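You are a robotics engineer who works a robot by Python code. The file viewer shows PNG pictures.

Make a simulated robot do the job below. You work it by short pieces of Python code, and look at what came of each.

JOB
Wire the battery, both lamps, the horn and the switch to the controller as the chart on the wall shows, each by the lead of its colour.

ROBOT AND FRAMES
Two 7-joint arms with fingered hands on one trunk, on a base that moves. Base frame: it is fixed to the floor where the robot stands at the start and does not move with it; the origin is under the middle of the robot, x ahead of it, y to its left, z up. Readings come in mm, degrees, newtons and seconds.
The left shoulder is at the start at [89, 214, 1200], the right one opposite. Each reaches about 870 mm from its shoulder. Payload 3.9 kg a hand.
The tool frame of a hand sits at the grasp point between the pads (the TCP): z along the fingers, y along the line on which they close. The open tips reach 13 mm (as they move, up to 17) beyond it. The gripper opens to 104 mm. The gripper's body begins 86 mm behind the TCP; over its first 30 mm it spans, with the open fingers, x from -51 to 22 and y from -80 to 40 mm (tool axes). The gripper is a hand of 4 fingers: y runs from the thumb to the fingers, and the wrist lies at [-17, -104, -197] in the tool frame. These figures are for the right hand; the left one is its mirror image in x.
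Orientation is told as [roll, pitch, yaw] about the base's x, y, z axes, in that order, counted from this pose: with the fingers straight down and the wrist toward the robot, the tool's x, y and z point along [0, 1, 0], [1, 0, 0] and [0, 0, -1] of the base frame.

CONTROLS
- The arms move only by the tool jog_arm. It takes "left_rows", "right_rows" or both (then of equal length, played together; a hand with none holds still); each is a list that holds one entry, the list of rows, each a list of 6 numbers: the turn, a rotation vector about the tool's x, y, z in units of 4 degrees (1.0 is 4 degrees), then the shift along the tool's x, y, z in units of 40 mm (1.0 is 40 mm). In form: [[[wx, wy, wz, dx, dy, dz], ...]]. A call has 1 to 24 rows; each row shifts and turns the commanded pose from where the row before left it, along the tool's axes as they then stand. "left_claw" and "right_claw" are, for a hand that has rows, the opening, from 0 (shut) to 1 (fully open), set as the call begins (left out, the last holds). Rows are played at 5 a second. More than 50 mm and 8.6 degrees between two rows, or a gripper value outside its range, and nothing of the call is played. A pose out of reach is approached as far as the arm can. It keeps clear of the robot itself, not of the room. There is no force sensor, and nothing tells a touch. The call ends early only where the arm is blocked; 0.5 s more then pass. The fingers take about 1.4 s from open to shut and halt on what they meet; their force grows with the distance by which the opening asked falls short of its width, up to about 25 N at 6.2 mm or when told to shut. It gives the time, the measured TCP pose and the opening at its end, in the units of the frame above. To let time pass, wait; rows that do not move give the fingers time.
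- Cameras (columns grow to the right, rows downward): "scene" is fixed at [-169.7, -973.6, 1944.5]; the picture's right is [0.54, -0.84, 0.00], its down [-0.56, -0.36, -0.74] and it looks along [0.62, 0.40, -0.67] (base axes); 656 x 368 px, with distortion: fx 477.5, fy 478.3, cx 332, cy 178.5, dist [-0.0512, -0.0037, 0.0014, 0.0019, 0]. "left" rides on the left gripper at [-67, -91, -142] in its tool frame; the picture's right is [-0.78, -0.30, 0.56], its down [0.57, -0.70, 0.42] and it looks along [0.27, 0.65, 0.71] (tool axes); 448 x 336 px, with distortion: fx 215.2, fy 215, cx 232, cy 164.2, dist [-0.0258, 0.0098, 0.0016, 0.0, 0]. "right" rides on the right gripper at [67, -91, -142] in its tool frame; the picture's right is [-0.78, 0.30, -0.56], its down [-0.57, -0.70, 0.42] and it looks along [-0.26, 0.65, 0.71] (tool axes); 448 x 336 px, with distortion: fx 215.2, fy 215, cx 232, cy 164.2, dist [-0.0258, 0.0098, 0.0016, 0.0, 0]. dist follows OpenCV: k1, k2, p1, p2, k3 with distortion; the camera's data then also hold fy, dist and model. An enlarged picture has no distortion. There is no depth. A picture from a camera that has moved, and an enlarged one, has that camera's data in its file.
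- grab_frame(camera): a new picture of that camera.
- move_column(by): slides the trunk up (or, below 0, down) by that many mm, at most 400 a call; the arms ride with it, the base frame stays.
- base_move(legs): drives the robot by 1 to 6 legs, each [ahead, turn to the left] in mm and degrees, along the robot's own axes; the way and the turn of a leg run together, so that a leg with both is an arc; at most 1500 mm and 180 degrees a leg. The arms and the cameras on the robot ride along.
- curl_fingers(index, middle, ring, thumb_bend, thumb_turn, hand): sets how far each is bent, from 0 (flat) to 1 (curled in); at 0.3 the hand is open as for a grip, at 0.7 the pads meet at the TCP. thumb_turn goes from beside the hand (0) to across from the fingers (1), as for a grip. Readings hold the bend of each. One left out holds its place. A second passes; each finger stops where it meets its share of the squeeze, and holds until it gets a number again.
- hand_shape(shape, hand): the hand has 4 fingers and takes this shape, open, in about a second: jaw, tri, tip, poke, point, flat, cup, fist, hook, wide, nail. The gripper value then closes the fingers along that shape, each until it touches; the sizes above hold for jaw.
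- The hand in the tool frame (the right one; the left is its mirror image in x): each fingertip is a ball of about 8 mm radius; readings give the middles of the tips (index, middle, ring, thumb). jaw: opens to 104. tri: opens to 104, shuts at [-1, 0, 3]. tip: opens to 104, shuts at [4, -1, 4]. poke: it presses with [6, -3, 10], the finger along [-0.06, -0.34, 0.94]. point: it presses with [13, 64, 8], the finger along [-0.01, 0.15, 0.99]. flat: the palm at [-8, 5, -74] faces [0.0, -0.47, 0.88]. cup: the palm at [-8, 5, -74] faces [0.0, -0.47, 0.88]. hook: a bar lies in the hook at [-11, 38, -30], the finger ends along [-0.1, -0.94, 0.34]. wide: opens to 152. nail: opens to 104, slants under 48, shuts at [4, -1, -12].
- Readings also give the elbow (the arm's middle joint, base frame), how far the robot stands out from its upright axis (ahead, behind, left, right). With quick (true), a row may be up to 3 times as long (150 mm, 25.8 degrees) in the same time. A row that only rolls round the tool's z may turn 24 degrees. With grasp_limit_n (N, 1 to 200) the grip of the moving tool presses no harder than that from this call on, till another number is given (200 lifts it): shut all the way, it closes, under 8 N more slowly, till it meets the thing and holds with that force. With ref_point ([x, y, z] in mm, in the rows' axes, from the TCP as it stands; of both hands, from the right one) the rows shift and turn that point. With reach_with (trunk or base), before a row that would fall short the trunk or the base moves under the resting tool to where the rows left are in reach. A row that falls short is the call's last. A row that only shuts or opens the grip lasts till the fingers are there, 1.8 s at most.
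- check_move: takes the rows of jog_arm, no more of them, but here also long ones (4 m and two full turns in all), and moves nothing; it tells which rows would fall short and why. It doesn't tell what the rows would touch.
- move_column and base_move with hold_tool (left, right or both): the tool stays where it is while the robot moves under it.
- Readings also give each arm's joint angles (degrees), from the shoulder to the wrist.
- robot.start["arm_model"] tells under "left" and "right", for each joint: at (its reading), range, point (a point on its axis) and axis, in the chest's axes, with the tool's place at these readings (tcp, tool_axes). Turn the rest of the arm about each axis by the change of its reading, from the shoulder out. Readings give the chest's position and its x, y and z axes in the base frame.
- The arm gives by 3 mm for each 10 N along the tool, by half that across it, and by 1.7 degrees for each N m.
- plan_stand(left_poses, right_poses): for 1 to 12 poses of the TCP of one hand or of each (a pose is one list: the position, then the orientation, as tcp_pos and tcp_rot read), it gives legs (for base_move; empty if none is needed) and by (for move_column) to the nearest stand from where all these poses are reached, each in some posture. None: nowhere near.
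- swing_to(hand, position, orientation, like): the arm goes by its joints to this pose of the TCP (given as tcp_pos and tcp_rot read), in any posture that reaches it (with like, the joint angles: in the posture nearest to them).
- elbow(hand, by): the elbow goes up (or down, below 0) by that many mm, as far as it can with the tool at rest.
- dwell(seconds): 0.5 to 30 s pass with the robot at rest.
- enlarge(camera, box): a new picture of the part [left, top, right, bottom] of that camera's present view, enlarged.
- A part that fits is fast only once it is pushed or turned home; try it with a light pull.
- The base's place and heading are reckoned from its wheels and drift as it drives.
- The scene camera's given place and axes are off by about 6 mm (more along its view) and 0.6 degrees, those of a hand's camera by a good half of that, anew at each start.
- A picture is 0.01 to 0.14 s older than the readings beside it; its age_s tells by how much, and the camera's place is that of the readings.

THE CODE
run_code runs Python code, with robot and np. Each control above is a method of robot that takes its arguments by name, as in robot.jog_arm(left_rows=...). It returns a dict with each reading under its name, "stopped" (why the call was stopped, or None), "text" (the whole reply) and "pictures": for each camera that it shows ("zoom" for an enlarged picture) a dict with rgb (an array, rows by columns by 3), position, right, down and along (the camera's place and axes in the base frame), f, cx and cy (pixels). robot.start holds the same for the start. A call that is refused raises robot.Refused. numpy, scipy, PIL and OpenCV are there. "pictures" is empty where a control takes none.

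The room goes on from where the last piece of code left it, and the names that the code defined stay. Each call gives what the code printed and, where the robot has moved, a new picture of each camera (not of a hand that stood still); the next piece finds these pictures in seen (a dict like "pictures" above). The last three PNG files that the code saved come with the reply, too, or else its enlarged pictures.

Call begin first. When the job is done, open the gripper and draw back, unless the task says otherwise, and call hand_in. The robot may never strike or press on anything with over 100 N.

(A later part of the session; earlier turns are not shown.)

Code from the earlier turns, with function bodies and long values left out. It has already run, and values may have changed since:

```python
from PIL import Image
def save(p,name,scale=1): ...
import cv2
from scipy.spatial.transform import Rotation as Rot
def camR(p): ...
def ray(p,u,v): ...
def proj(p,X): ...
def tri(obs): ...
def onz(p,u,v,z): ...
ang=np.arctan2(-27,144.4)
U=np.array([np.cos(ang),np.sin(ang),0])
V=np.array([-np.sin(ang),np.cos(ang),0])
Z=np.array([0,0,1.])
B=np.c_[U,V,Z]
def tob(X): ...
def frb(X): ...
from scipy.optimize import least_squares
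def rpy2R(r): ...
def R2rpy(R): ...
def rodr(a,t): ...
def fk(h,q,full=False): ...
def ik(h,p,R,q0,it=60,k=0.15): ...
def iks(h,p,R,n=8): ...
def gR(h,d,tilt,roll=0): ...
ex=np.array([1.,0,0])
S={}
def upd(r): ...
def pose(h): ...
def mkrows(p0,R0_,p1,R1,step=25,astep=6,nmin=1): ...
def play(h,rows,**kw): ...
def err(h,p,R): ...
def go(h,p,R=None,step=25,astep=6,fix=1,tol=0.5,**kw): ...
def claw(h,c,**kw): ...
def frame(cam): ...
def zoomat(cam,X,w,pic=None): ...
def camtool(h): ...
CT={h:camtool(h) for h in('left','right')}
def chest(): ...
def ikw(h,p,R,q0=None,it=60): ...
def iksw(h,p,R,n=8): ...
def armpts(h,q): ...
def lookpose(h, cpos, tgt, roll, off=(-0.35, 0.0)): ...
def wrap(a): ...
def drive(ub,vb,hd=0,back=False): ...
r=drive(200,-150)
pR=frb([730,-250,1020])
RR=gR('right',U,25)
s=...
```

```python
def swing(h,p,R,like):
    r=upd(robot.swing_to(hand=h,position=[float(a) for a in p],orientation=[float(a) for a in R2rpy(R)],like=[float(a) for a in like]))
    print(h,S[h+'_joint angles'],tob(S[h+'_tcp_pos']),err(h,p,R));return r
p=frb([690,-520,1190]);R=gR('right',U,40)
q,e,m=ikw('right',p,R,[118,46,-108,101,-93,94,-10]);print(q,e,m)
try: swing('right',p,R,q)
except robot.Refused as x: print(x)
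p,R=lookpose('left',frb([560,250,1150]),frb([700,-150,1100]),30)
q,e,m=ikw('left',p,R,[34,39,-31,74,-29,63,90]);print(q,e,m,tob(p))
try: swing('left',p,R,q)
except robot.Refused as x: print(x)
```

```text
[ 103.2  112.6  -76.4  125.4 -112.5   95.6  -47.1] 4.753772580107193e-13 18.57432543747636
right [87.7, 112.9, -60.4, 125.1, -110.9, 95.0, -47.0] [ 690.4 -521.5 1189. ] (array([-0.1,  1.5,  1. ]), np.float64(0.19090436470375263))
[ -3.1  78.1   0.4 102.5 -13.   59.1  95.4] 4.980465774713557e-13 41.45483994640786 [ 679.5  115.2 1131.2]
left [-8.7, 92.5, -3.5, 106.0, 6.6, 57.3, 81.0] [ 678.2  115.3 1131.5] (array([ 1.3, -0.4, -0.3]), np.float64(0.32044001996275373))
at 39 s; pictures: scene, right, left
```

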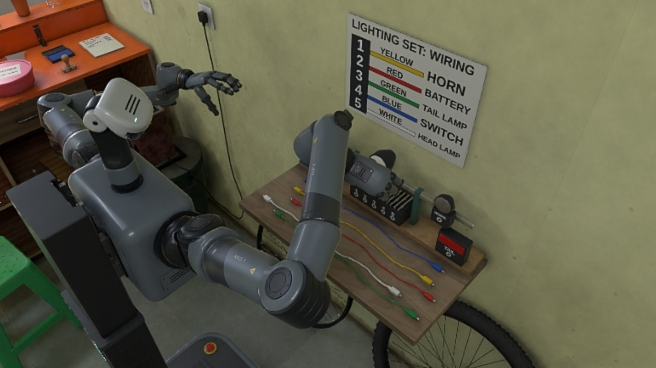

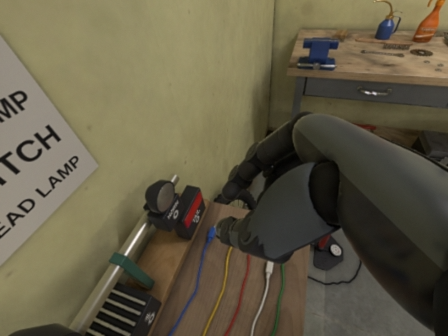

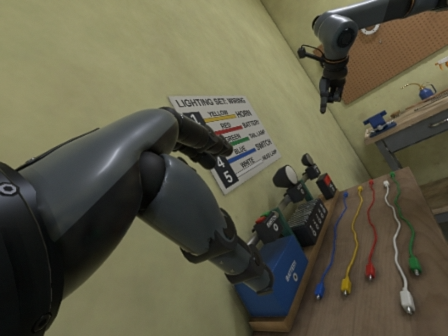

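```python
pR=frb([720,-250,1020]);RR=gR('right',U,25)
go('right',pR,RR,step=35);print(S['right_joint angles'])
p,R=lookpose('left',frb([690,110,1050]),pR+[0,0,60],30,off=(-0.5,0))
go('left',p,R,step=35);print(S['left_joint angles'])
pl=frame('left');za=zoomat('left',pR+[0,0,70],230,pl);save(za,'a.png',2)
def drawgrid(pic,h,plane,name,scale=2,val=0):
    p,R=pose(h);im=cv2.resize(np.ascontiguousarray(pic['rgb']),None,fx=scale,fy=scale,interpolation=cv2.INTER_CUBIC)
    for a in range(-80,81,20):
        for b in range(-120,21,20):
            X=p+R@([a,val,b] if plane=='xz' else [val,a,b]);u,v=(proj(pic,X)+0.5)*scale-0.5
            cv2.circle(im,(int(u),int(v)),3 if (a,b)==(0,0) else 2,(255,0,0) if a==0 or b==0 else (255,255,0),-1)
    Image.fromarray(im).save(name)
zb=zoomat('left',pR+[0,0,30],110,pl);drawgrid(zb,'right','xz','b.png',2,20)
```

```text
go err right [-0.7 -1.8 -0.9] 0.6 time_s: 42.7
left_tcp_pos: [689.6, -11.7, 1131.2]
left_tcp_rot: [-8.0, -52.2, -73.7]
left_finger_gap: 103.8
left_shape: jaw
left_bend: [0.3, 0.3, 0.3, 0.3, 0.98]
left_fingertips: [[-11.9, 58.9, 4.0], 
[108.8, 49.1, -97.2, 103.6, -100.1, 102.2, -10.1]
go err left [-0.4  1.4 -2. ] 0.3 time_s: 45.3
left_tcp_pos: [768.7, -185.4, 1076.4]
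left_tcp_rot: [-15.0, -66.5, -76.3]
left_finger_gap: 103.8
left_shape: jaw
left_bend: [0.3, 0.3, 0.3, 0.3, 0.98]
left_fingertips: [[-11.9, 58.9, 4.0]
[36.4, 55.1, -43.4, 83.4, -2.0, 55.4, 77.0]
at 45 s; pictures: scene, right, left, a.png, b.png
```

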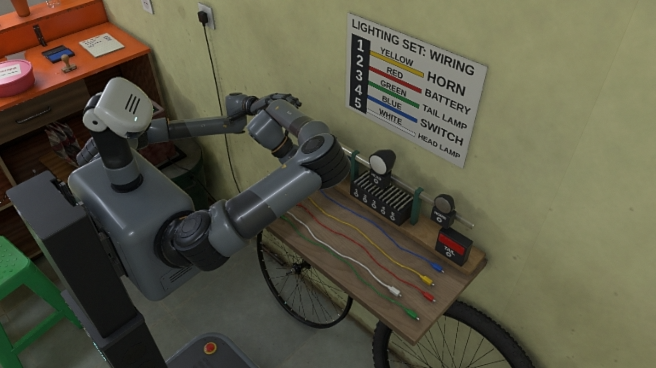

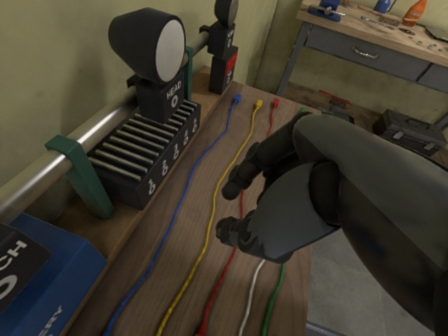

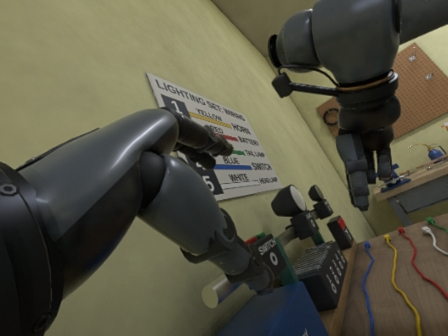

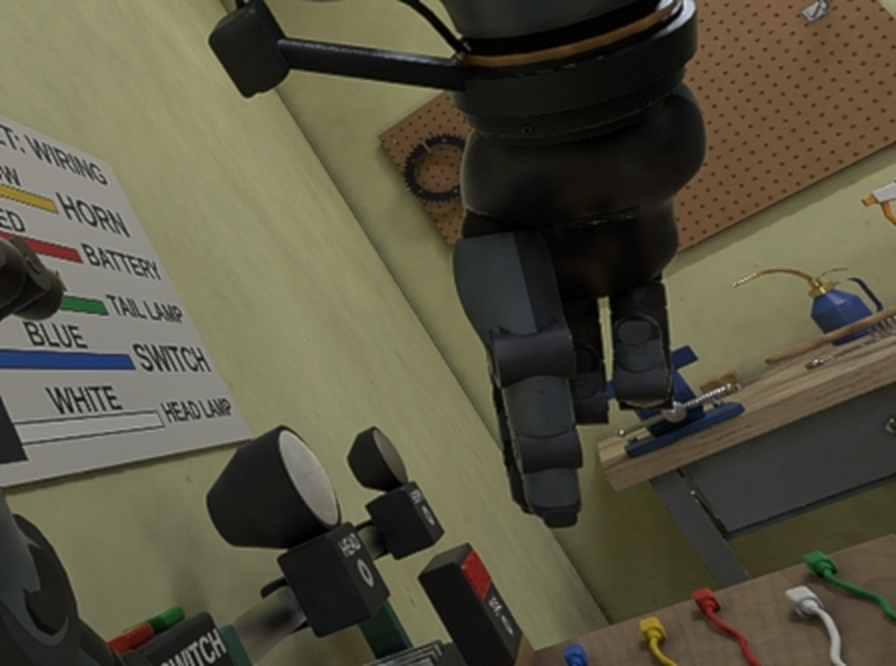

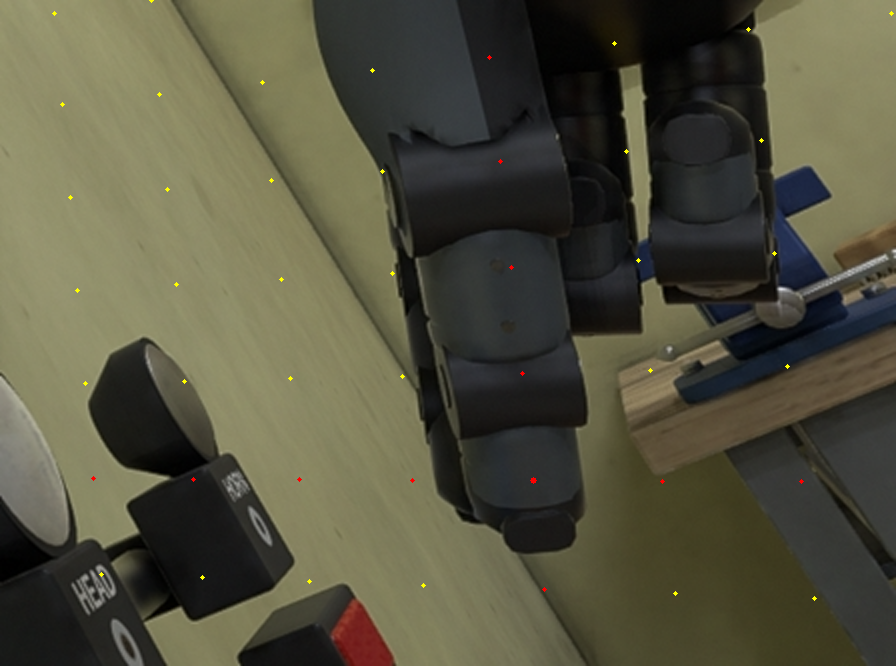

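```python
for tt,tb,ix in [(0.95,0.65,0.65),(0.9,0.65,0.65),(0.85,0.65,0.65),(0.9,0.58,0.58),(0.9,0.62,0.62),(0.9,0.7,0.7),(0.9,0.65,0.65)]:
    r=upd(robot.curl_fingers(hand='right',index=ix,thumb_bend=tb,thumb_turn=tt));print(tt,tb,ix,r['right_bend'],r['right_fingertips'],r['right_finger_gap'],r['right_shape'])
za=zoomat('right',S['right_tcp_pos'],90);save(za,'a.png',2)
```

```text
0.95 0.65 0.65 [0.65, 0.93, 0.95, 0.64, 0.97] [[8.4, 13.9, 5.3], [-11.3, -3.6, -45.0], [-29.7, -7.2, -53.6], [7.3, -16.0, 2.7]] 15.2 fingers
0.9 0.65 0.65 [0.65, 0.93, 0.95, 0.64, 0.92] [[8.4, 13.9, 5.3], [-11.3, -3.6, -45.0], [-29.7, -7.2, -53.6], [13.3, -16.3, 2.7]] 16.3 fingers
0.85 0.65 0.65 [0.65, 0.93, 0.95, 0.65, 0.87] [[8.4, 13.9, 5.3], [-11.3, -3.6, -45.0], [-29.7, -7.2, -53.6], [19.0, -15.7, 2.4]] 18.3 fingers
0.9 0.58 0.58 [0.57, 0.93, 0.95, 0.57, 0.91] [[9.2, 24.9, 4.1], [-11.3, -3.6, -45.0], [-29.7, -7.2, -53.6], [13.6, -27.1, 3.2]] 37.0 fingers
0.9 0.62 0.62 [0.62, 0.93, 0.95, 0.61, 0.91] [[7.9, 17.7, 3.4], [-11.3, -3.6, -45.0], [-29.7, -7.2, -53.6], [14.4, -21.2, 2.6]] 24.7 fingers
0.9 0.7 0.7 [0.7, 0.93, 0.95, 0.69, 0.93] [[7.3, 8.0, 4.3], [-11.3, -3.6, -45.0], [-29.7, -7.2, -53.6], [12.6, -11.5, 2.9]] 4.6 fingers
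0.9 0.65 0.65 [0.65, 0.93, 0.95, 0.65, 0.92] [[8.4, 14.6, 3.9], [-11.3, -3.6, -45.0], [-29.7, -7.2, -53.6], [13.3, -15.5, 3.6]] 16.3 fingers
at 52 s; pictures: scene, a.png
```

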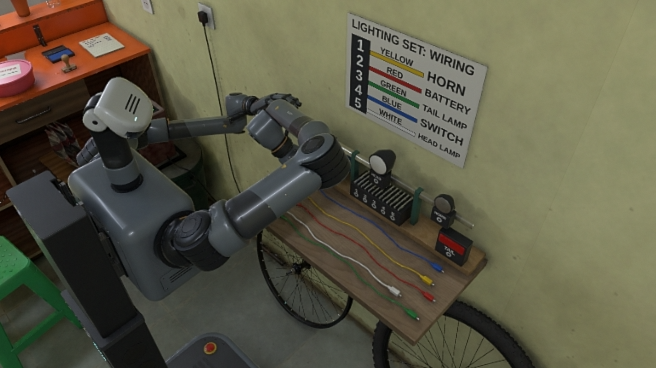

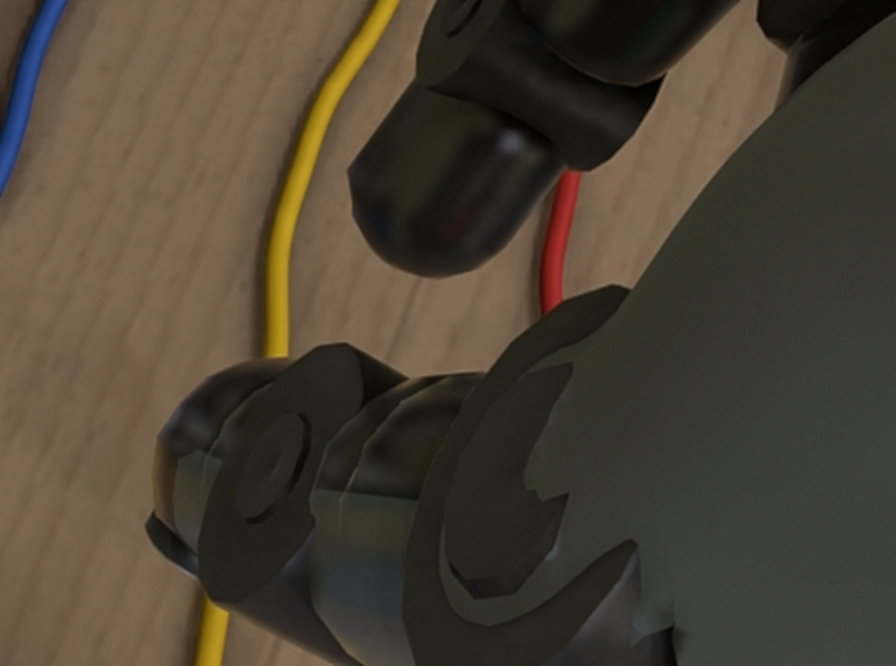

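```python
def pinch(h,b,tt=0.945,tb=None,show=False):
    r=upd(robot.curl_fingers(hand=h,index=float(b),thumb_bend=float(b if tb is None else tb),thumb_turn=float(tt)))
    if show: print(h,r[h+'_bend'],r[h+'_fingertips'][0],r[h+'_fingertips'][3],r[h+'_finger_gap'])
    return r
upd(robot.hand_shape(shape='tip',hand='left'));claw('left',0.15);pinch('left',0.65,show=True);pinch('right',0.65,show=True)
HS=np.array([(8,-16,3,9),(7,-28,-18,12),(7,-42,-45,15),(8,-45,-75,20),(8,15,4,9),(10,27,-12,11),(12,44,-42,12),(12,35,-85,14),(-32,15,-42,12),(-12,18,-37,12),(-35,42,-50,12),(-12,44,-48,12),(-12,-10,-100,42),(-17,-70,-152,48),(-17,-104,-197,55),(72,-98,-150,22)],float)
TZ=857
BOX=[((588,960),(-727,-22),(820,TZ)),((846,960),(-700,-40),(820,940)),((846,960),(-690,-60),(820,1035)),((846,960),(-412,-338),(820,1105)),((846,960),(-628,-566),(820,1090)),((945,1500),(-3000,3000),(0,3000))]
def spheres(h,p,R,q=None):
    s=HS.copy()
    if h=='left': s[:,0]*=-1
    P=np.c_[p+s[:,:3]@R.T,s[:,3]]
    if q is not None:
        A=armpts(h,q)
        for t in np.linspace(0,1,7): P=np.r_[P,[np.r_[A[3]*(1-t)+A[5]*t,58]]]
        for t in np.linspace(0.2,0.8,3): P=np.r_[P,[np.r_[A[3]*(1-t)+A[1]*t,60]]]
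    return P
def clear(h,p,R,q=None,skip=()):
    P=spheres(h,p,R,q);X=P[:,:3]@B;best=(1e9,)
    for j,b in enumerate(BOX):
        b=np.array(b);d=np.linalg.norm(np.maximum(0,np.maximum(b[:,0]-X,X-b[:,1])),axis=1)-P[:,3]
        for k in skip:d[k]=1e9
        if d.min()<best[0]:best=(round(float(d.min()),1),j,int(d.argmin()))
    return best
def other(h): return 'left' if h=='right' else 'right'
def mutual(h,p,R,q,o=None):
    P=spheres(h,p,R,q);g=other(h);Q=spheres(g,*pose(g),S[g+'_joint angles']) if o is None else spheres(g,*o)
    return round(float((np.linalg.norm(P[:,None,:3]-Q[None,:,:3],axis=2)-P[:,None,3]-Q[None,:,3]).min()),1)
def pathcheck(h,wps,n=5,start=None,skip=()):
    p0,R0_=pose(h) if start is None else start[:2];q=S[h+'_joint angles'] if start is None else start[2];out=[]
    for p1,R1 in wps:
        rv=Rot.from_matrix(R0_.T@R1).as_rotvec();cl=(1e9,);mm=1e9;me=0;mu=1e9
        for t in np.linspace(0,1,n+1)[1:]:
            p=p0+(p1-p0)*t;R=R0_@Rot.from_rotvec(rv*t).as_matrix();q,e,m=ikw(h,p,R,q,25)
            cl=min(cl,clear(h,p,R,q,skip));mm=min(mm,m);me=max(me,e);mu=min(mu,mutual(h,p,R,q))
        out.append(dict(err=round(float(me),1),marg=round(float(mm)),clear=cl,mut=mu,q=np.round(q)));p0,R0_=p1,R1
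    return out
SK={'bat':[847,-123,900],'sw':[847,-153,1003],'c1':[847,-302.5,900],'c2':[847,-339,900],'c3':[847,-375.5,900],'c4':[847,-412,900],'c5':[847,-448.5,900],'head':[847,-375.5,1003],'horn':[847,-597,1003],'tail':[847,-647,900]}
SK={k:frb(v) for k,v in SK.items()}
pL,RL=lookpose('left',frb([560,230,1150]),frb([800,-150,950]),30)
print(pathcheck('left',[(pL,RL)]));go('left',pL,RL,step=40,fix=0)
p,R=frb([700,-330,1000]),gR('right',rodr(Z,np.radians(60))@U,0,-20)
print(pathcheck('right',[(p,R)]))
```

```text
left [0.65, 0.93, 0.95, 0.65, 0.97] [-8.2, 13.8, 3.6] [-6.3, -15.8, 4.1] 15.6
right [0.65, 0.93, 0.95, 0.64, 0.97] [8.4, 14.6, 3.9] [6.4, -15.9, 3.5] 16.0
[{'err': 0.0, 'marg': 28, 'clear': (95.2, 2, 4), 'mut': 135.8, 'q': array([ 11., 119., -36., 116.,  27.,  44.,  67.])}]
go err left [-0.6  0.2  2.8] 0.3 time_s: 58.7
left_tcp_pos: [713.6, 5.4, 1079.8]
left_tcp_rot: [-5.6, -35.1, -62.6]
left_finger_gap: 15.7
left_shape: fingers
left_bend: [0.65, 0.93, 0.95, 0.65, 0.97]
left_fingertips: [[-8.2, 13.8, 3.
[{'err': 0.0, 'marg': 13, 'clear': (104.7, 3, 6), 'mut': 233.4, 'q': array([ 116.,   70., -111.,  131., -128.,   86.,  -61.])}]
at 59 s; pictures: scene, left
```

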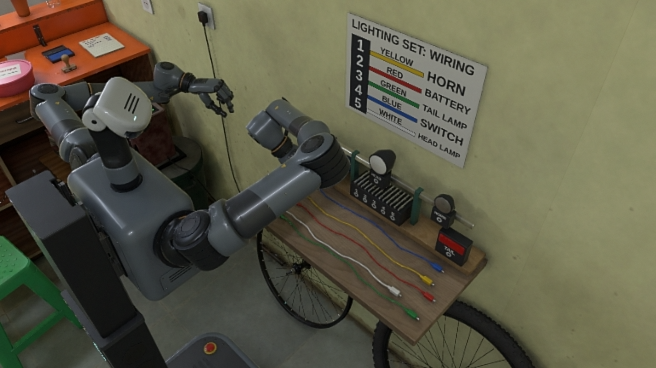

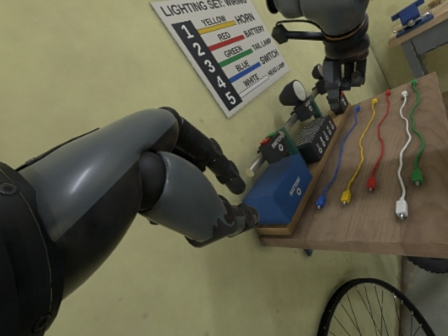

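```python
go('right',p,R,step=35,fix=0);print(S['right_joint angles'])
def rect(pic,X,e1,e2,half=(20,20),res=0.1):
    a=np.arange(-half[0],half[0]+1e-9,res);b=np.arange(-half[1],half[1]+1e-9,res);aa,bb=np.meshgrid(a,b)
    uv=proj(pic,(X+aa[...,None]*e1+bb[...,None]*e2).reshape(-1,3)).reshape(aa.shape+(2,)).astype('float32')
    return cv2.remap(np.ascontiguousarray(pic['rgb']),uv[...,0],uv[...,1],cv2.INTER_CUBIC)
pr=frame('right');z=zoomat('right',SK['c3'],100,pr);save(z,'a.png',2);print(z['f'],z['cx'],z['cy'])
Image.fromarray(rect(z,SK['c3'],-V,-Z,(60,35),0.125)).save('b.png')
p,R=pose('right');print(R.T@(pr['position']-p), np.degrees(Rot.from_matrix(CT['right'][1].T@R.T@camR(pr)).as_rotvec())*10)
```

```text
go err right [0.8 1.1 0.9] 0.5 time_s: 61.4
left_tcp_pos: [713.9, 5.0, 1079.7]
left_tcp_rot: [-5.7, -35.1, -62.6]
left_finger_gap: 15.7
left_shape: fingers
left_bend: [0.65, 0.93, 0.95, 0.65, 0.97]
left_fingertips: [[-8.2, 13.8, 3.
[117.1, 69.5, -112.6, 130.5, -127.8, 85.3, -60.8]
949.2 436.9 165.3
[  66.8  -91.2 -141.7] [ 0.2 -0.6  0.3]
at 61 s; pictures: scene, right, a.png, b.png
```

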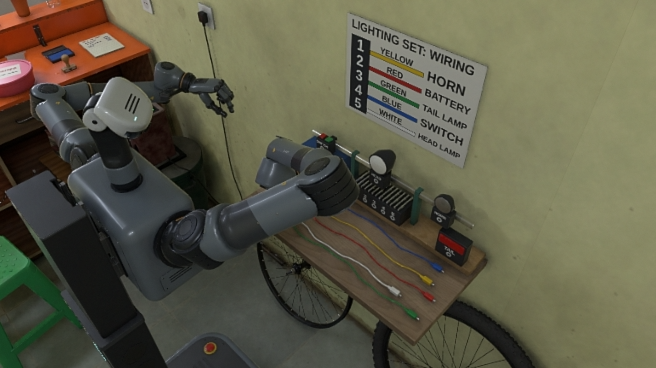

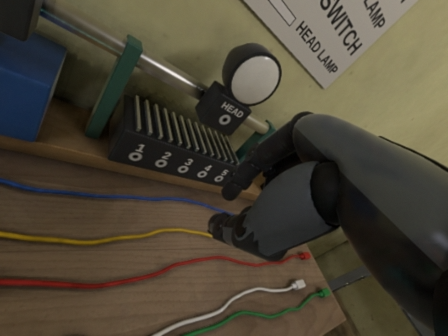

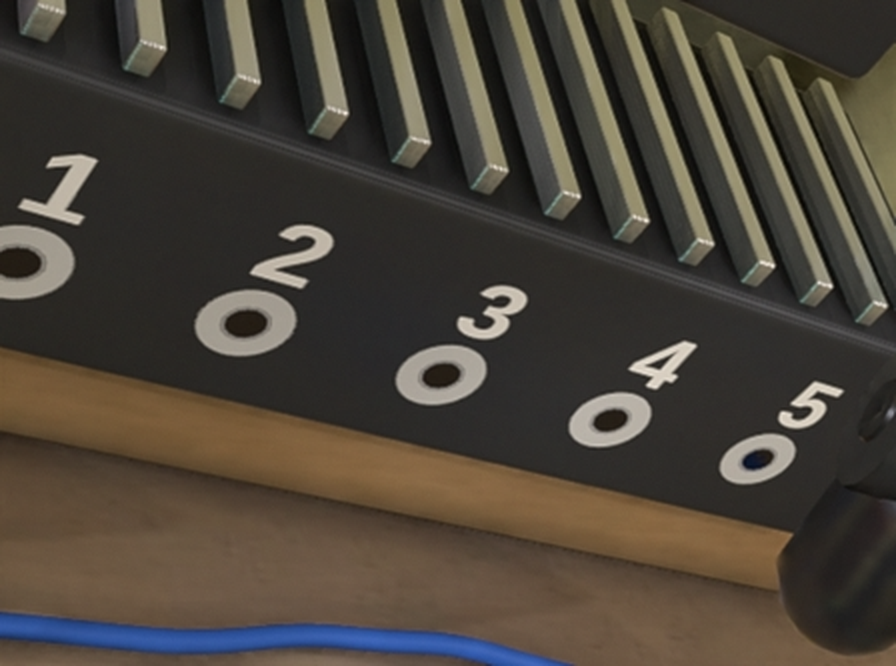

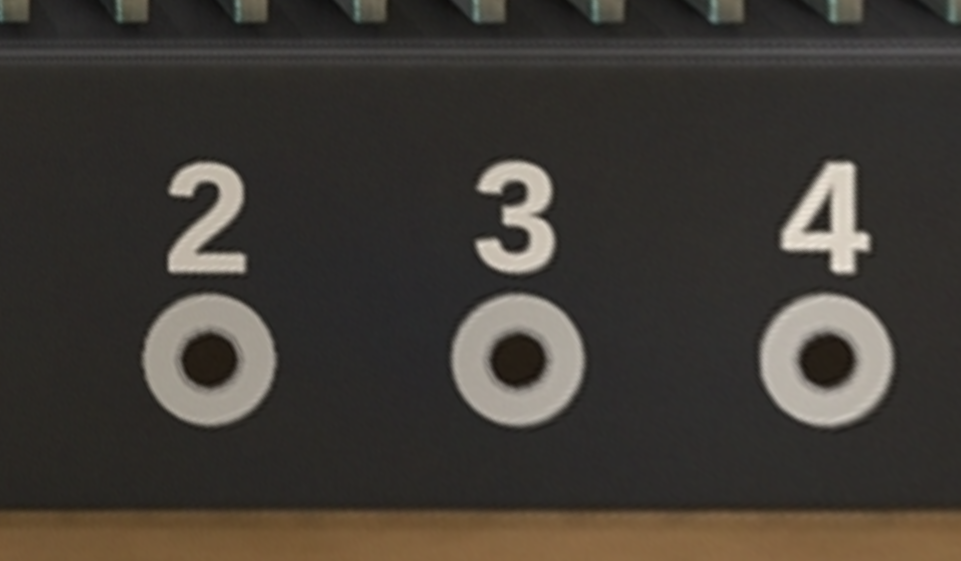

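```python
def ringfind(pic,X,win=16,res=0.2,dbg=False):
    h=win+12;im=rect(pic,X,-V,-Z,(h,h),res);g=im.astype('float32').min(axis=2)
    best=None
    for ro in (7.4,7.7,8.0,8.3,8.6):
        a=np.arange(-9.6,9.6+1e-9,res);rr=np.hypot(*np.meshgrid(a,a))
        T=(np.clip((ro-rr)/0.5+0.5,0,1)*np.clip((rr-ro*0.44)/0.6+0.5,0,1)).astype('float32')
        m=cv2.matchTemplate(g,T,cv2.TM_CCOEFF_NORMED);_,s,_,(i,j)=cv2.minMaxLoc(m)
        if best is None or s>best[0]:
            if 0<i<m.shape[1]-1 and 0<j<m.shape[0]-1:
                di=0.5*(m[j,i-1]-m[j,i+1])/(m[j,i-1]-2*m[j,i]+m[j,i+1]);dj=0.5*(m[j-1,i]-m[j+1,i])/(m[j-1,i]-2*m[j,i]+m[j+1,i])
                best=(s,(i+di)*res+9.6-h,(j+dj)*res+9.6-h,ro)
    if best is None: return None
    Y=X-V*best[1]-Z*best[2];return best[0],proj(pic,Y),Y,best[3]
OBS=[];VIEW=[]
def inview(pic,X,m=12):
    c=(X-pic['position'])@camR(pic)
    if c[2]<30 or abs(c[0]/c[2])>1.3 or abs(c[1]/c[2])>1: return False
    u,v=proj(pic,X);H,W=pic['rgb'].shape[:2];return m<u<W-m and m<v<H-m
def collect(cam,keys=None,thr=0.88,win=16,fixf=lambda p:p):
    pic=frame(cam);out=[];vi=len(VIEW);VIEW.append(dict(cam=cam,pos=np.array(pic['position']),R=camR(pic),tp=pose(cam) if cam!='scene' else None))
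    zs=[]
    for k in keys or SK:
        X=SK[k];pf=fixf(pic)
        if not inview(pf,X): continue
        d=X-pic['position'];
        if d@U/np.linalg.norm(d)<0.22: continue
        z=next((z for z in zs if inview(fixf(z),X,60)),None)
        if z is None:
            z=zoomat(cam,X,80 if cam!='scene' else 112,pf);zs.append(z)
        f=ringfind(fixf(z),X,win)
        if f and f[0]>thr:
            OBS.append(dict(v=vi,k=k,xy=np.array([(f[1][0]-z['cx'])/z['f'],(f[1][1]-z['cy'])/z['f']])));out.append((k,round(float(f[0]),2),tuple(np.round(tob(f[2]-X)[1:],1).tolist())))
    if cam!='scene':
        p,R=pose(cam);print('cam in tool',R.T@(pic['position']-p),end=' ')
    print(out);return out
collect('right')
cands=[]
for (c,t,roll) in [([640,-380,1040],[847,-375,930],-10),([660,-480,1060],[847,-375,930],-20),([700,-200,1020],[847,-340,920],20),([640,-130,1080],[847,-140,950],-10),([690,-40,1100],[847,-200,950],20),([650,-260,1100],[847,-150,950],-40)]:
    for dr in (-30,0,30):
        p,R=lookpose('right',frb(c),frb(t),roll+dr);q,e,m=ikw('right',p,R)
        print(c,roll+dr,tob(p),round(e,1),round(m),clear('right',p,R,q),mutual('right',p,R,q),q)
```

```text
cam in tool [  66.8  -91.2 -141.7] [('c1', 0.98, (-0.6, -9.9)), ('c2', 0.98, (-2.7, -9.9)), ('c3', 0.98, (-4.7, -9.9)), ('c4', 0.99, (-6.8, -10.0)), ('c5', 0.98, (-8.9, -10.0)), ('head', 0.98, (-4.8, -2.7))]
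[640, -380, 1040] -40 [ 796.6 -444.1  971.8] 0.0 4 (22.2, 2, 5) 437.3 [  54.5   98.6  -64.5  121.6 -160.2   34.3  -98.2]
[640, -380, 1040] -10 [ 779.8 -441.6  940.3] 23.0 0 (37.4, 2, 5) 439.7 [  29.3   95.7  -43.6  123.3 -164.    38.6  -67.7]
[640, -380, 1040] 20 [ 765.5 -421.7  914.4] 60.7 0 (49.1, 0, 0) 440.2 [  21.6   90.3  -40.1  125.7 -164.    45.4  -38.4]
[660, -480, 1060] -50 [ 828.4 -459.6  993. ] 0.0 5 (0.6, 2, 8) 425.9 [ 121.5   87.7 -141.8   96.7 -150.2  -16.1 -115.9]
[660, -480, 1060] -20 [ 814.  -471.5  962.6] 0.0 13 (-11.2, 2, 10) 429.0 [ 110.1   91.3 -134.4   95.6 -146.2  -15.4  -95.6]
[660, -480, 1060] 10 [ 792.1 -466.8  934.9] 0.0 22 (12.7, 2, 6) 432.0 [  97.    94.8 -124.8   98.1 -140.2  -12.3  -77.2]
[700, -200, 1020] -10 [ 757.5 -344.5  924.6] 0.0 21 (51.7, 0, 0) 286.0 [ 111.    39.6 -125.7  108.5 -126.3   92.9  -12. ]
[700, -200, 1020] 20 [ 762.  -320.8  898.3] 0.0 22 (32.8, 0, 0) 276.2 [ 106.4   31.8 -125.5  101.5 -122.4   92.4   20.4]
[700, -200, 1020] 50 [ 779.4 -292.8  884.5] 0.0 24 (-1.2, 0, 10) 246.8 [ 101.9   25.7 -122.7   91.8 -120.1   90.9   47.5]
[640, -130, 1080] -40 [ 786.2 -205.  1000.8] 0.0 21 (30.0, 2, 5) 222.2 [ 109.2   56.3 -104.1  117.1 -143.    68.6  -77. ]
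[640, -130, 1080] -10 [ 767.5 -201.2  970.7] 0.0 19 (47.2, 2, 6) 222.0 [ 109.1   52.3 -109.2  120.  -145.4   73.6  -39.4]
[640, -130, 1080] 20 [ 752.8 -180.2  945.8] 0.0 22 (66.6, 2, 5) 223.0 [ 110.8   42.2 -114.4  118.2 -142.3   76.5   -0.8]
[690, -40, 1100] -10 [ 732.9 -176.5  986.9] 0.0 22 (90.3, 2, 5) 118.8 [ 124.1   21.  -116.9   93.8  -97.9   93.2  -19. ]
[690, -40, 1100] 20 [ 735.9 -150.6  962.4] 0.0 22 (92.7, 2, 4) 118.3 [ 119.8   13.7 -116.6   86.5  -95.3   93.5   12.3]
[690, -40, 1100] 50 [ 753.  -122.   949.7] 0.0 21 (68.4, 0, 10) 82.2 [ 113.9    7.4 -114.5   74.8  -95.7   94.    38.5]
[650, -260, 1100] -70 [ 820.  -225.2 1043.7] 0.0 25 (13.8, 2, 4) 291.3 [ 122.1   68.7 -121.8  107.7 -125.7   12.8 -142.6]
[650, -260, 1100] -40 [ 811.9 -247.3 1016.9] 0.0 34 (13.1, 2, 5) 339.8 [  95.5   79.1  -96.8  109.9 -125.7   20.1 -129.3]
[650, -260, 1100] -10 [ 793.3 -254.4  987.2] 0.0 30 (8.3, 2, 10) 350.8 [  71.7   81.9  -75.2  114.3 -133.9   26.8 -101.5]
at 61 s; pictures: 067_zoom.png, 068_zoom.png, 069_zoom.png
```

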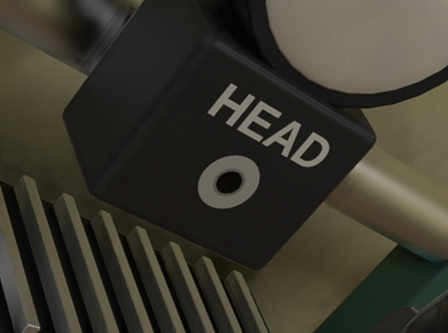

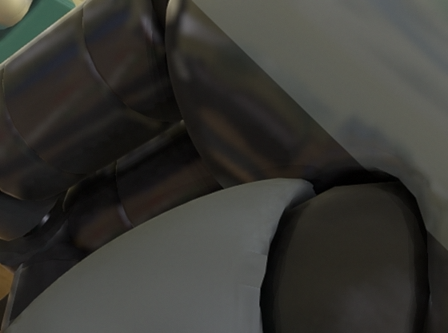

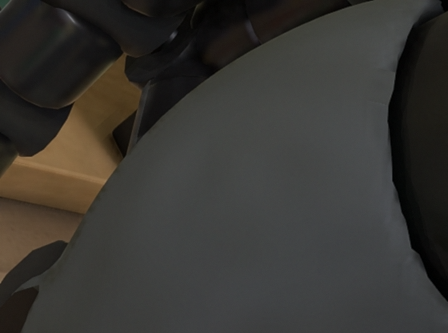

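```python
for k in SK: SK[k]=SK[k]-8*U
BOX=[((580,960),(-727,-22),(820,TZ)),((838,960),(-700,-40),(820,940)),((838,960),(-690,-60),(820,1035)),((838,960),(-412,-338),(820,1105)),((838,960),(-628,-566),(820,1090)),((937,1500),(-3000,3000),(0,3000))]
def safego(h,p,R,minc=20,minm=25,skip=(),**kw):
    c=pathcheck(h,[(p,R)],skip=skip)[0]
    if c['err']>2 or c['clear'][0]<minc or c['mut']<minm: print('SKIP',h,c);return False
    kw.setdefault('step',35);kw.setdefault('fix',0);r=go(h,p,R,**kw);return not r.get('stopped')
def go(h,p,R=None,step=25,astep=6,fix=1,tol=0.5,**kw):
    p=np.array(p,float);p0,Rc=pose(h);R=Rc if R is None else R
    r=play(h,mkrows(p0,Rc,p,R,step,astep),**kw)
    for i in range(fix):
        e,a=err(h,p,R)
        if r.get('stopped') or (np.linalg.norm(e)<tol and a<0.4) or np.linalg.norm(e)>15: break
        r=play(h,mkrows(*pose(h),p,R,step,astep))
    e,a=err(h,p,R)
    if np.linalg.norm(e)>(1.5 if fix else 4.5) or a>1.5: print('go err',h,tob(e),round(a,1))
    return r
for (c,t,roll) in [([620,-440,1090],[840,-375,930],-15),([610,-370,1060],[840,-375,950],-35),([690,-200,1040],[840,-340,920],10),([630,-130,1080],[840,-140,950],20),([620,-130,1090],[840,-140,950],-35),([690,-60,1120],[840,-200,950],-10),([690,-60,1110],[840,-200,950],35),([600,-250,1120],[840,-200,950],-20)]:
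    p,R=lookpose('right',frb(c),frb(t),roll)
    if safego('right',p,R): collect('right',win=12)
p,R=frb([700,-480,1080]),gR('right',U,35);safego('right',p,R)
for (c,t,roll) in [([600,60,1080],[840,-140,950],30),([600,-40,1080],[840,-140,950],0),([600,-110,1090],[840,-200,950],45),([680,60,1100],[840,-140,950],60),([660,80,1040],[840,-140,950],10),([560,60,1150],[840,-140,950],-10),([560,230,1150],[800,-150,950],30)]:
    p,R=lookpose('left',frb(c),frb(t),roll)
    if safego('left',p,R): collect('left',win=12)
```

```text
cam in tool [  65.5  -91.4 -141.8] [('c1', 0.97, (5.3, -1.9)), ('c2', 0.98, (4.7, -2.1)), ('c3', 0.98, (4.1, -2.2)), ('c4', 0.98, (3.4, -2.4)), ('c5', 0.98, (2.6, -2.6)), ('head', 0.97, (4.0, 1.1)), ('tail', 0.99, (-4.5, -3.6))]
cam in tool [  67.3  -92.6 -142. ] [('c1', 0.98, (5.3, -3.6)), ('c2', 0.98, (4.4, -3.6)), ('c3', 0.98, (3.3, -3.6)), ('c4', 0.99, (2.3, -3.6)), ('c5', 0.99, (1.3, -3.6)), ('head', 0.98, (3.3, 0.7)), ('tail', 0.99, (-6.6, -3.6))]
SKIP right {'err': 72.9, 'marg': 0, 'clear': (49.2, 0, 0), 'mut': 282.1, 'q': array([ 101.,   44., -114.,  110., -129.,   99.,    3.])}
SKIP right {'err': 21.5, 'marg': 0, 'clear': (50.4, 2, 5), 'mut': 225.9, 'q': array([  85.,   52.,  -90.,  123., -155.,   88.,  -20.])}
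cam in tool [  67.   -91.4 -142.8] [('bat', 0.97, (1.8, -1.8)), ('sw', 0.97, (0.8, 1.5)), ('c1', 0.91, (-2.8, -2.3)), ('c2', 0.99, (-3.6, -2.1)), ('c3', 0.99, (-4.4, -2.2)), ('c4', 0.99, (-5.3, -2.3)), ('c5', 0.98, (-6.1, -2.3))]
cam in tool [  65.8  -91.2 -141.3] [('bat', 0.98, (1.5, -5.9)), ('sw', 0.99, (0.2, -1.7)), ('c1', 0.98, (-6.0, -6.6)), ('c2', 0.97, (-7.6, -6.7)), ('c3', 0.97, (-9.1, -6.8)), ('c4', 0.97, (-10.9, -7.1)), ('head', 0.98, (-9.5, -1.8))]
cam in tool [  66.8  -89.9 -142.5] [('bat', 0.98, (3.0, -4.9)), ('sw', 0.98, (1.7, -0.6)), ('c1', 0.98, (-4.4, -5.8)), ('c2', 0.98, (-6.0, -5.9)), ('c3', 0.97, (-7.6, -6.2)), ('c4', 0.97, (-9.3, -6.4)), ('c5', 0.96, (-11.2, -6.5)), ('head', 0.98, (-7.6, -1.0))]
cam in tool [  66.   -91.2 -143.1] [('bat', 0.97, (3.5, -1.7)), ('sw', 0.97, (2.7, 1.0)), ('c5', 0.99, (-3.2, -3.3)), ('tail', 0.98, (-11.0, -4.3))]
cam in tool [ -69.   -91.  -142.7] [('bat', 0.99, (-1.0, 4.4)), ('sw', 0.98, (-1.7, 4.9)), ('c1', 0.99, (-1.7, 4.2)), ('c2', 0.98, (-1.7, 4.1)), ('c3', 0.98, (-1.8, 4.1)), ('c4', 0.98, (-1.9, 4.1)), ('c5', 0.98, (-2.1, 4.0)), ('head', 0.98, (-2.8, 5.0)), ('horn', 0.98, (-6.2, 5.1)), ('tail', 0.97, (-5.8, 3.8))]
cam in tool [ -67.1  -90.8 -141.6] [('bat', 0.98, (3.3, 4.9)), ('sw', 0.98, (3.0, 4.2)), ('c1', 0.99, (5.4, 4.5))]
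cam in tool [ -67.3  -91.3 -143.1] [('bat', 0.98, (-0.2, 4.6)), ('sw', 0.98, (-0.1, 4.5)), ('c1', 0.99, (0.3, 4.3)), ('c2', 0.99, (0.4, 4.2)), ('c3', 0.99, (0.6, 4.2)), ('c4', 0.99, (0.6, 4.1)), ('c5', 0.99, (0.5, 4.0)), ('head', 0.99, (0.1, 4.7))]
SKIP left {'err': 0.0, 'marg': 16, 'clear': (11.0, 2, 4), 'mut': 251.7, 'q': array([ 109.,   77., -124.,  113.,   51.,   12.,   26.])}
cam in tool [ -68.8  -91.1 -143.6] [('bat', 0.98, (0.5, 5.9)), ('sw', 0.98, (0.3, 6.1)), ('c1', 0.99, (1.3, 6.2)), ('c2', 0.99, (1.6, 6.3)), ('c3', 0.98, (1.9, 6.4)), ('c4', 0.98, (2.2, 6.5)), ('c5', 0.98, (2.5, 6.6)), ('head', 0.98, (1.4, 6.7)), ('horn', 0.96, (1.1, 7.4)), ('tail', 0.96, (1.4, 7.1))]
cam in tool [ -68.6  -90.7 -143.1] [('bat', 0.98, (3.4, 7.4)), ('sw', 0.99, (3.4, 6.4)), ('c1', 0.98, (6.3, 7.5)), ('c2', 0.99, (7.0, 7.5)), ('c3', 0.99, (7.8, 7.6)), ('c4', 0.99, (8.6, 7.6)), ('c5', 0.98, (9.3, 7.6)), ('head', 0.99, (7.4, 6.6))]
cam in tool [ -67.   -91.4 -142. ] [('bat', 0.98, (-1.2, 4.2)), ('sw', 0.98, (-1.7, 4.5)), ('c1', 0.97, (-1.6, 4.1)), ('c2', 0.97, (-1.6, 4.1)), ('c3', 0.97, (-1.7, 4.1)), ('c4', 0.96, (-1.8, 4.1)), ('c5', 0.96, (-2.0, 4.0)), ('head', 0.97, (-2.3, 4.7)), ('horn', 0.95, (-5.1, 4.9)), ('tail', 0.95, (-5.3, 4.0))]
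at 93 s; pictures: scene, right, left, 167_zoom.png, 168_zoom.png, 169_zoom.png
```

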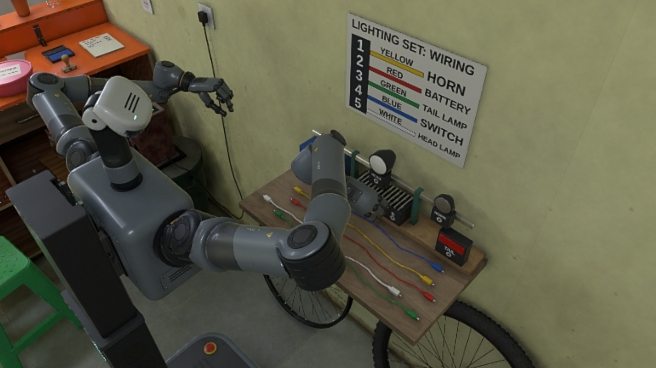

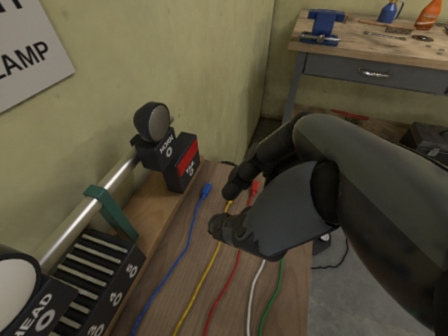

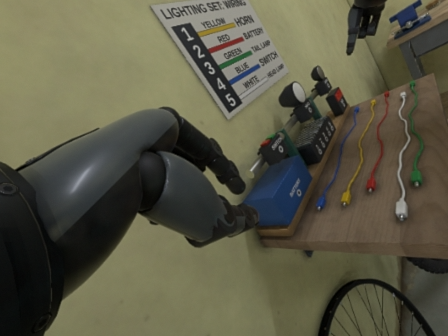

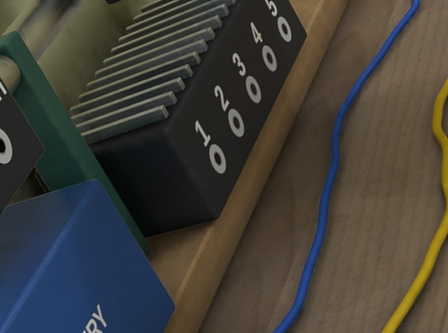

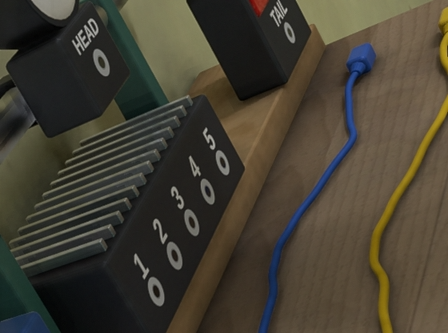

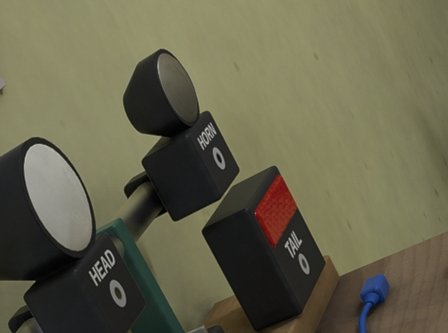

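```python
keys=list(SK)
def ba(mode,obs=None):
    obs=obs or OBS
    def base(v):
        if mode=='pic': return v['pos'],v['R']
        p,R=v['tp'];t,Rc=CT[v['cam']];return p+R@t,R@Rc
    def res(x,raw=False):
        P=dict(zip(keys,x[12:].reshape(-1,3)));cc={'left':x[:6],'right':x[6:12]};o=[]
        dR={h:Rot.from_rotvec(np.radians(c[3:])).as_matrix() for h,c in cc.items()}
        for ob in obs:
            v=VIEW[ob['v']];p,R=base(v);c=cc[v['cam']];X=(P[ob['k']]-p-R@c[:3])@(R@dR[v['cam']]);o+=list((X[:2]/X[2]-ob['xy'])*X[2])
        if raw:return np.array(o)
        return np.r_[np.array(o)/0.6,x[[0,1,2,6,7,8]]/4,x[[3,4,5,9,10,11]]/0.45]
    s=least_squares(res,np.r_[np.zeros(12),np.concatenate([SK[k] for k in keys])]);return s.x,res(s.x,True)
for mode in('pic','tcp'):
    x,rr=ba(mode);print(mode,'rms',rr.std().round(3));print(np.array2string(x[:12],precision=2))
    for k,X in zip(keys,x[12:].reshape(-1,3)):print(k,tob(X),end=';')
    print();rr=rr.reshape(-1,2)
    for vi in range(len(VIEW)):
        m=np.array([o['v']==vi for o in OBS]);print(vi,VIEW[vi]['cam'],np.array2string(rr[m].mean(0),precision=2),np.array2string(rr[m].std(0),precision=2))
```

```text
pic rms 0.491
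[ 1.9   3.9   0.7  -0.04  0.    0.41 -2.73 -1.59  6.44 -0.28 -0.15  0.09]
bat [ 837.3 -120.8  901.2];sw [ 836.7 -151.1 1003.7];c1 [ 837.  -298.5  900. ];c2 [ 836.9 -334.6  900. ];c3 [ 836.8 -370.6  899.8];c4 [ 836.7 -406.7  899.6];c5 [ 836.7 -442.8  899.4];head [ 836.3 -371.  1002.8];horn [ 836.3 -594.4 1001.4];tail [ 836.1 -641.7  898.5];
0 right [ 0.77 -0.29] [0.13 0.15]
1 right [-0.35  0.44] [0.28 0.09]
2 right [-0.05 -0.38] [0.18 0.26]
3 right [0.26 0.13] [0.13 0.14]
4 right [-0.56 -0.31] [0.23 0.15]
5 right [0.09 0.44] [0.08 0.1 ]
6 right [-0.14 -0.22] [0.17 0.27]
7 left [-0.82 -0.16] [0.27 0.16]
8 left [ 0.43 -1.08] [0.35 0.2 ]
9 left [ 0.37 -0.27] [0.23 0.13]
10 left [0.2  0.78] [0.32 0.16]
11 left [-0.13  0.58] [0.2  0.18]
12 left [ 0.3  -0.53] [0.14 0.21]
tcp rms 0.641
[-0.91 -1.23 -3.42 -0.54  0.12 -0.33 -1.32 -2.32  4.88 -0.04  0.08 -0.13]
bat [ 836.8 -120.5  901.6];sw [ 836.9 -150.3 1005.2];c1 [ 836.  -298.7  902.3];c2 [ 836.3 -334.6  902.1];c3 [ 836.3 -370.7  902.1];c4 [ 836.3 -406.8  902.1];c5 [ 836.3 -442.9  902.2];head [ 836.7 -370.5 1005.4];horn [ 841.5 -604.9 1003.8];tail [ 836.8 -642.5  901.9];
0 right [ 0.44 -0.53] [0.2  0.05]
1 right [1.04 1.13] [0.11 0.06]
2 right [-1.19 -0.87] [0.08 0.12]
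3 right [-0.06 -0.06] [0.16 0.18]
4 right [-0.    0.45] [0.29 0.14]
5 right [-0.16 -0.43] [0.15 0.36]
6 right [0.02 0.52] [0.16 0.38]
7 left [-0.46  0.11] [0.27 0.33]
8 left [-1.9   0.36] [0.67 0.36]
9 left [0.33 0.36] [0.21 0.28]
10 left [ 0.91 -0.5 ] [0.29 0.28]
11 left [ 0.28 -0.22] [0.15 0.04]
12 left [-0.37  0.16] [0.14 0.2 ]
at 93 s; pictures: none, as the robot has not moved
```

```python
for h in('left','right'):
    vs=[v for v in VIEW if v['cam']==h]
    t=np.mean([v['tp'][1].T@(v['pos']-v['tp'][0]) for v in vs],0);Rs=Rot.from_matrix([v['tp'][1].T@v['R'] for v in vs])
    print(t,np.array2string(np.degrees((Rs.mean().inv()*Rs).as_rotvec()).std(0),precision=3));CT[h]=(t,Rs.mean().as_matrix())
def avgpose(cam,pos,Rp,tp):
    p,R=tp;t,Rc=CT[cam];return (pos+p+R@t)/2,Rot.from_matrix([Rp,R@Rc]).mean().as_matrix()
def ba2():
    bs=[avgpose(v['cam'],v['pos'],v['R'],v['tp']) for v in VIEW];nv=len(VIEW)
    vi=np.array([o['v'] for o in OBS]);ki=np.array([keys.index(o['k']) for o in OBS]);xy=np.array([o['xy'] for o in OBS]);ci=np.array([v['cam']=='right' for v in VIEW]).astype(int)
    P0=np.array([b[0] for b in bs]);RR=np.array([b[1] for b in bs])
    def res(x,raw=False):
        c=x[:12].reshape(2,6);P=x[12:42].reshape(-1,3);n=x[42:].reshape(nv,6)
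        pc=P0+np.einsum('nij,nj->ni',RR,c[ci,:3])+n[:,:3];Rc=RR@Rot.from_rotvec(np.radians(c[ci,3:]+n[:,3:])).as_matrix()
        X=np.einsum('ni,nij->nj',P[ki]-pc[vi],Rc[vi]);o=(X[:,:2]/X[:,2:]-xy)*1150
        if raw:return o
        return np.r_[o.ravel()/0.3,c[:,:3].ravel()/4,c[:,3:].ravel()/0.4,n[:,:3].ravel()/0.45,n[:,3:].ravel()/0.05]
    s=least_squares(res,np.r_[np.zeros(12),np.concatenate([SK[k] for k in keys]),np.zeros(nv*6)]);sd=np.sqrt(np.diag(np.linalg.inv(s.jac.T@s.jac)))
    return s.x,res(s.x,True),sd
x,rr,sd=ba2();print('rms px',rr.std());print(np.array2string(x[:12],precision=2));print(np.array2string(sd[:15],precision=2));print(np.array2string(x[42:].reshape(-1,6),precision=2))
for k,X in zip(keys,x[12:42].reshape(-1,3)):print(k,tob(X));SK[k]=X
CC={'left':x[:6],'right':x[6:12]}
def fixpic(pic,cam):
    if cam=='scene' or pic.get('fixed'): return pic
    p,R=avgpose(cam,np.array(pic['position']),camR(pic),pose(cam));c=CC[cam];q=dict(pic)
    q['position']=p+R@c[:3];R=R@Rot.from_rotvec(np.radians(c[3:])).as_matrix();q['right'],q['down'],q['along']=R.T;q['fixed']=True;q['tp']=pose(cam);return q
def fr(cam): return fixpic(frame(cam),cam)
def zm(cam,X,w=76,pic=None): return fixpic(zoomat(cam,X,w,pic or fr(cam)),cam)
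```

```text
[ -68.   -91.  -142.7] [0.067 0.104 0.095]
[  66.5  -91.3 -142.2] [0.092 0.085 0.076]
rms px 0.07232033170942322
[-0.57  2.77 -1.03 -0.23  0.23  0.06 -2.62 -1.86  4.15 -0.12  0.04  0.01]
[0.53 0.46 0.85 0.05 0.05 0.06 0.44 0.38 0.75 0.05 0.05 0.06 0.38 0.38 0.54]
[[-0.22 -0.53  0.48 -0.    0.02  0.06]
 [-0.32 -0.17 -0.41 -0.03  0.01 -0.02]
 [ 0.69  0.59 -0.06  0.01  0.02  0.03]
 [-0.08  0.12  0.12  0.    0.01 -0.01]
 [-0.05  0.28  0.21 -0.02 -0.01 -0.05]
 [ 0.29 -0.22 -0.1   0.02  0.01  0.04]
 [-0.2  -0.17 -0.11  0.02 -0.06 -0.04]
 [ 0.43 -0.36 -0.04 -0.01 -0.03 -0.03]
 [ 0.29  0.02  0.3   0.02 -0.03  0.03]
 [-0.14 -0.11 -0.25 -0.01  0.03 -0.01]
 [-0.42  0.17 -0.17  0.03  0.04  0.02]
 [-0.38  0.59 -0.01 -0.02  0.03  0.02]
 [ 0.11 -0.2   0.02 -0.02 -0.03 -0.03]]
bat [ 836.8 -120.4  901.9]
sw [ 836.7 -150.4 1004.9]
c1 [ 836.1 -298.6  901.8]
c2 [ 835.9 -334.6  901.8]
c3 [ 835.8 -370.7  901.8]
c4 [ 835.6 -406.8  901.8]
c5 [ 835.5 -442.8  901.8]
head [ 835.8 -370.8 1004.9]
horn [ 835.1 -591.7 1004.8]
tail [ 834.6 -640.9  901.8]
at 93 s; pictures: none, as the robot has not moved
```

```python
def setframe():
    global ang,U,V,B
    P=np.array([SK[k] for k in keys]);c=P[:,:2]-P[:,:2].mean(0);d=np.linalg.svd(c)[2][0];d=d*np.sign(d[1]);V=np.r_[d,0];U=np.cross(V,Z);B=np.c_[U,V,Z];ang=np.arctan2(U[1],U[0])
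setframe();print(np.degrees(ang),{k:tob(X) for k,X in SK.items()})
TILT=35
print(safego('right',frb([700,-300,1020]),gR('right',U+V,TILT)))
print(safego('right',frb([745,-135,940]),gR('right',V,TILT)));print(S['right_joint angles'])
X=frb([748,-127,863])
za=zm('right',X,110);zb=zm('left',X,76);save(za,'a.png',2);save(zb,'b.png',2)
```

```text
-10.823926992569595 {'bat': array([ 837.3, -117. ,  901.9]), 'sw': array([ 837.3, -147. , 1004.9]), 'c1': array([ 837.3, -295.2,  901.8]), 'c2': array([ 837.3, -331.2,  901.8]), 'c3': array([ 837.3, -367.3,  901.8]), 'c4': array([ 837.3, -403.4,  901.8]), 'c5': array([ 837.3, -439.4,  901.8]), 'head': array([ 837.3, -367.4, 1004.9]), 'horn': array([ 837.5, -588.3, 1004.8]), 'tail': array([ 837.2, -637.5,  901.8])}
True
True
[112.8, 56.4, -119.3, 110.8, -134.4, 20.4, -50.3]
at 97 s; pictures: scene, right, a.png, b.png
```

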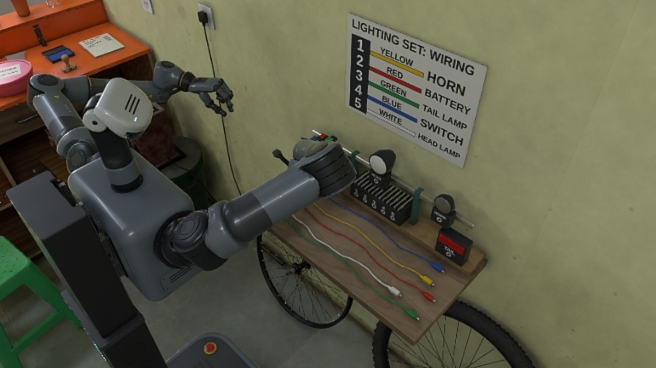

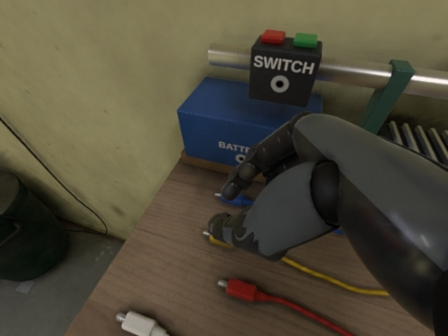

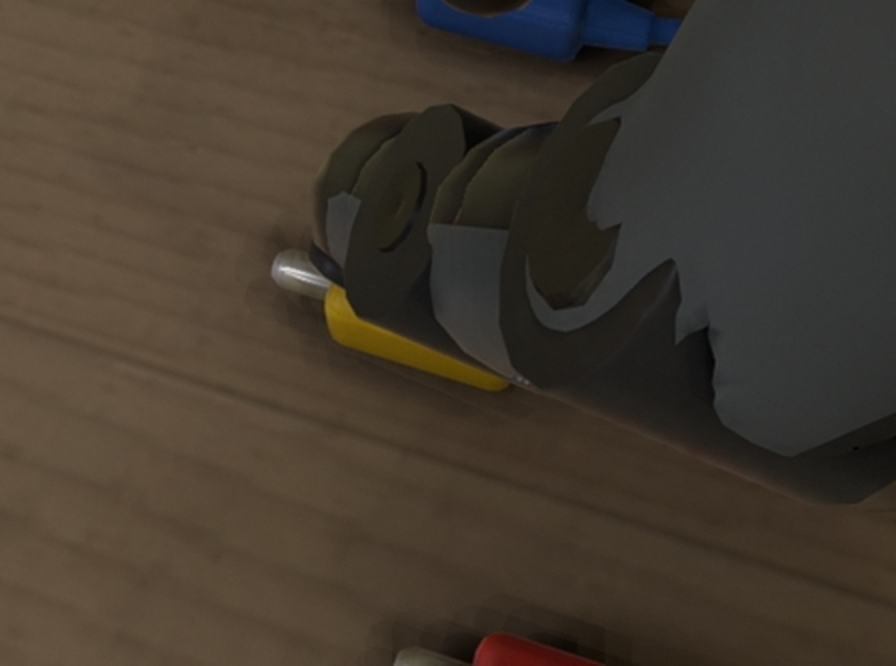

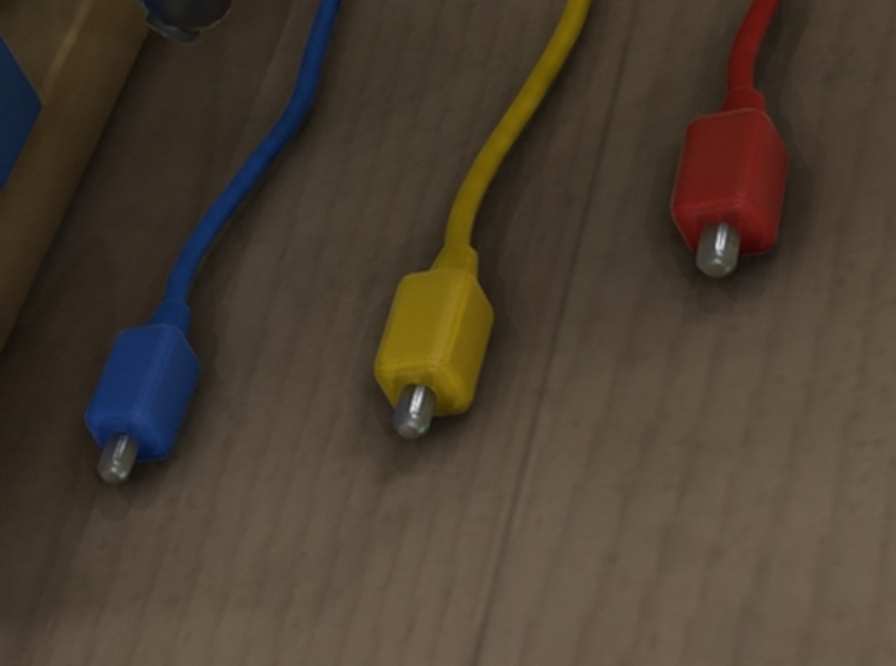

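```python
X=frb([705,-157,863])
zr1=zm('right',X,76);zl1=zm('left',X,76);save(zr1,'a.png',2);save(zl1,'b.png',2)
```

```text
at 97 s; pictures: a.png, b.png
```

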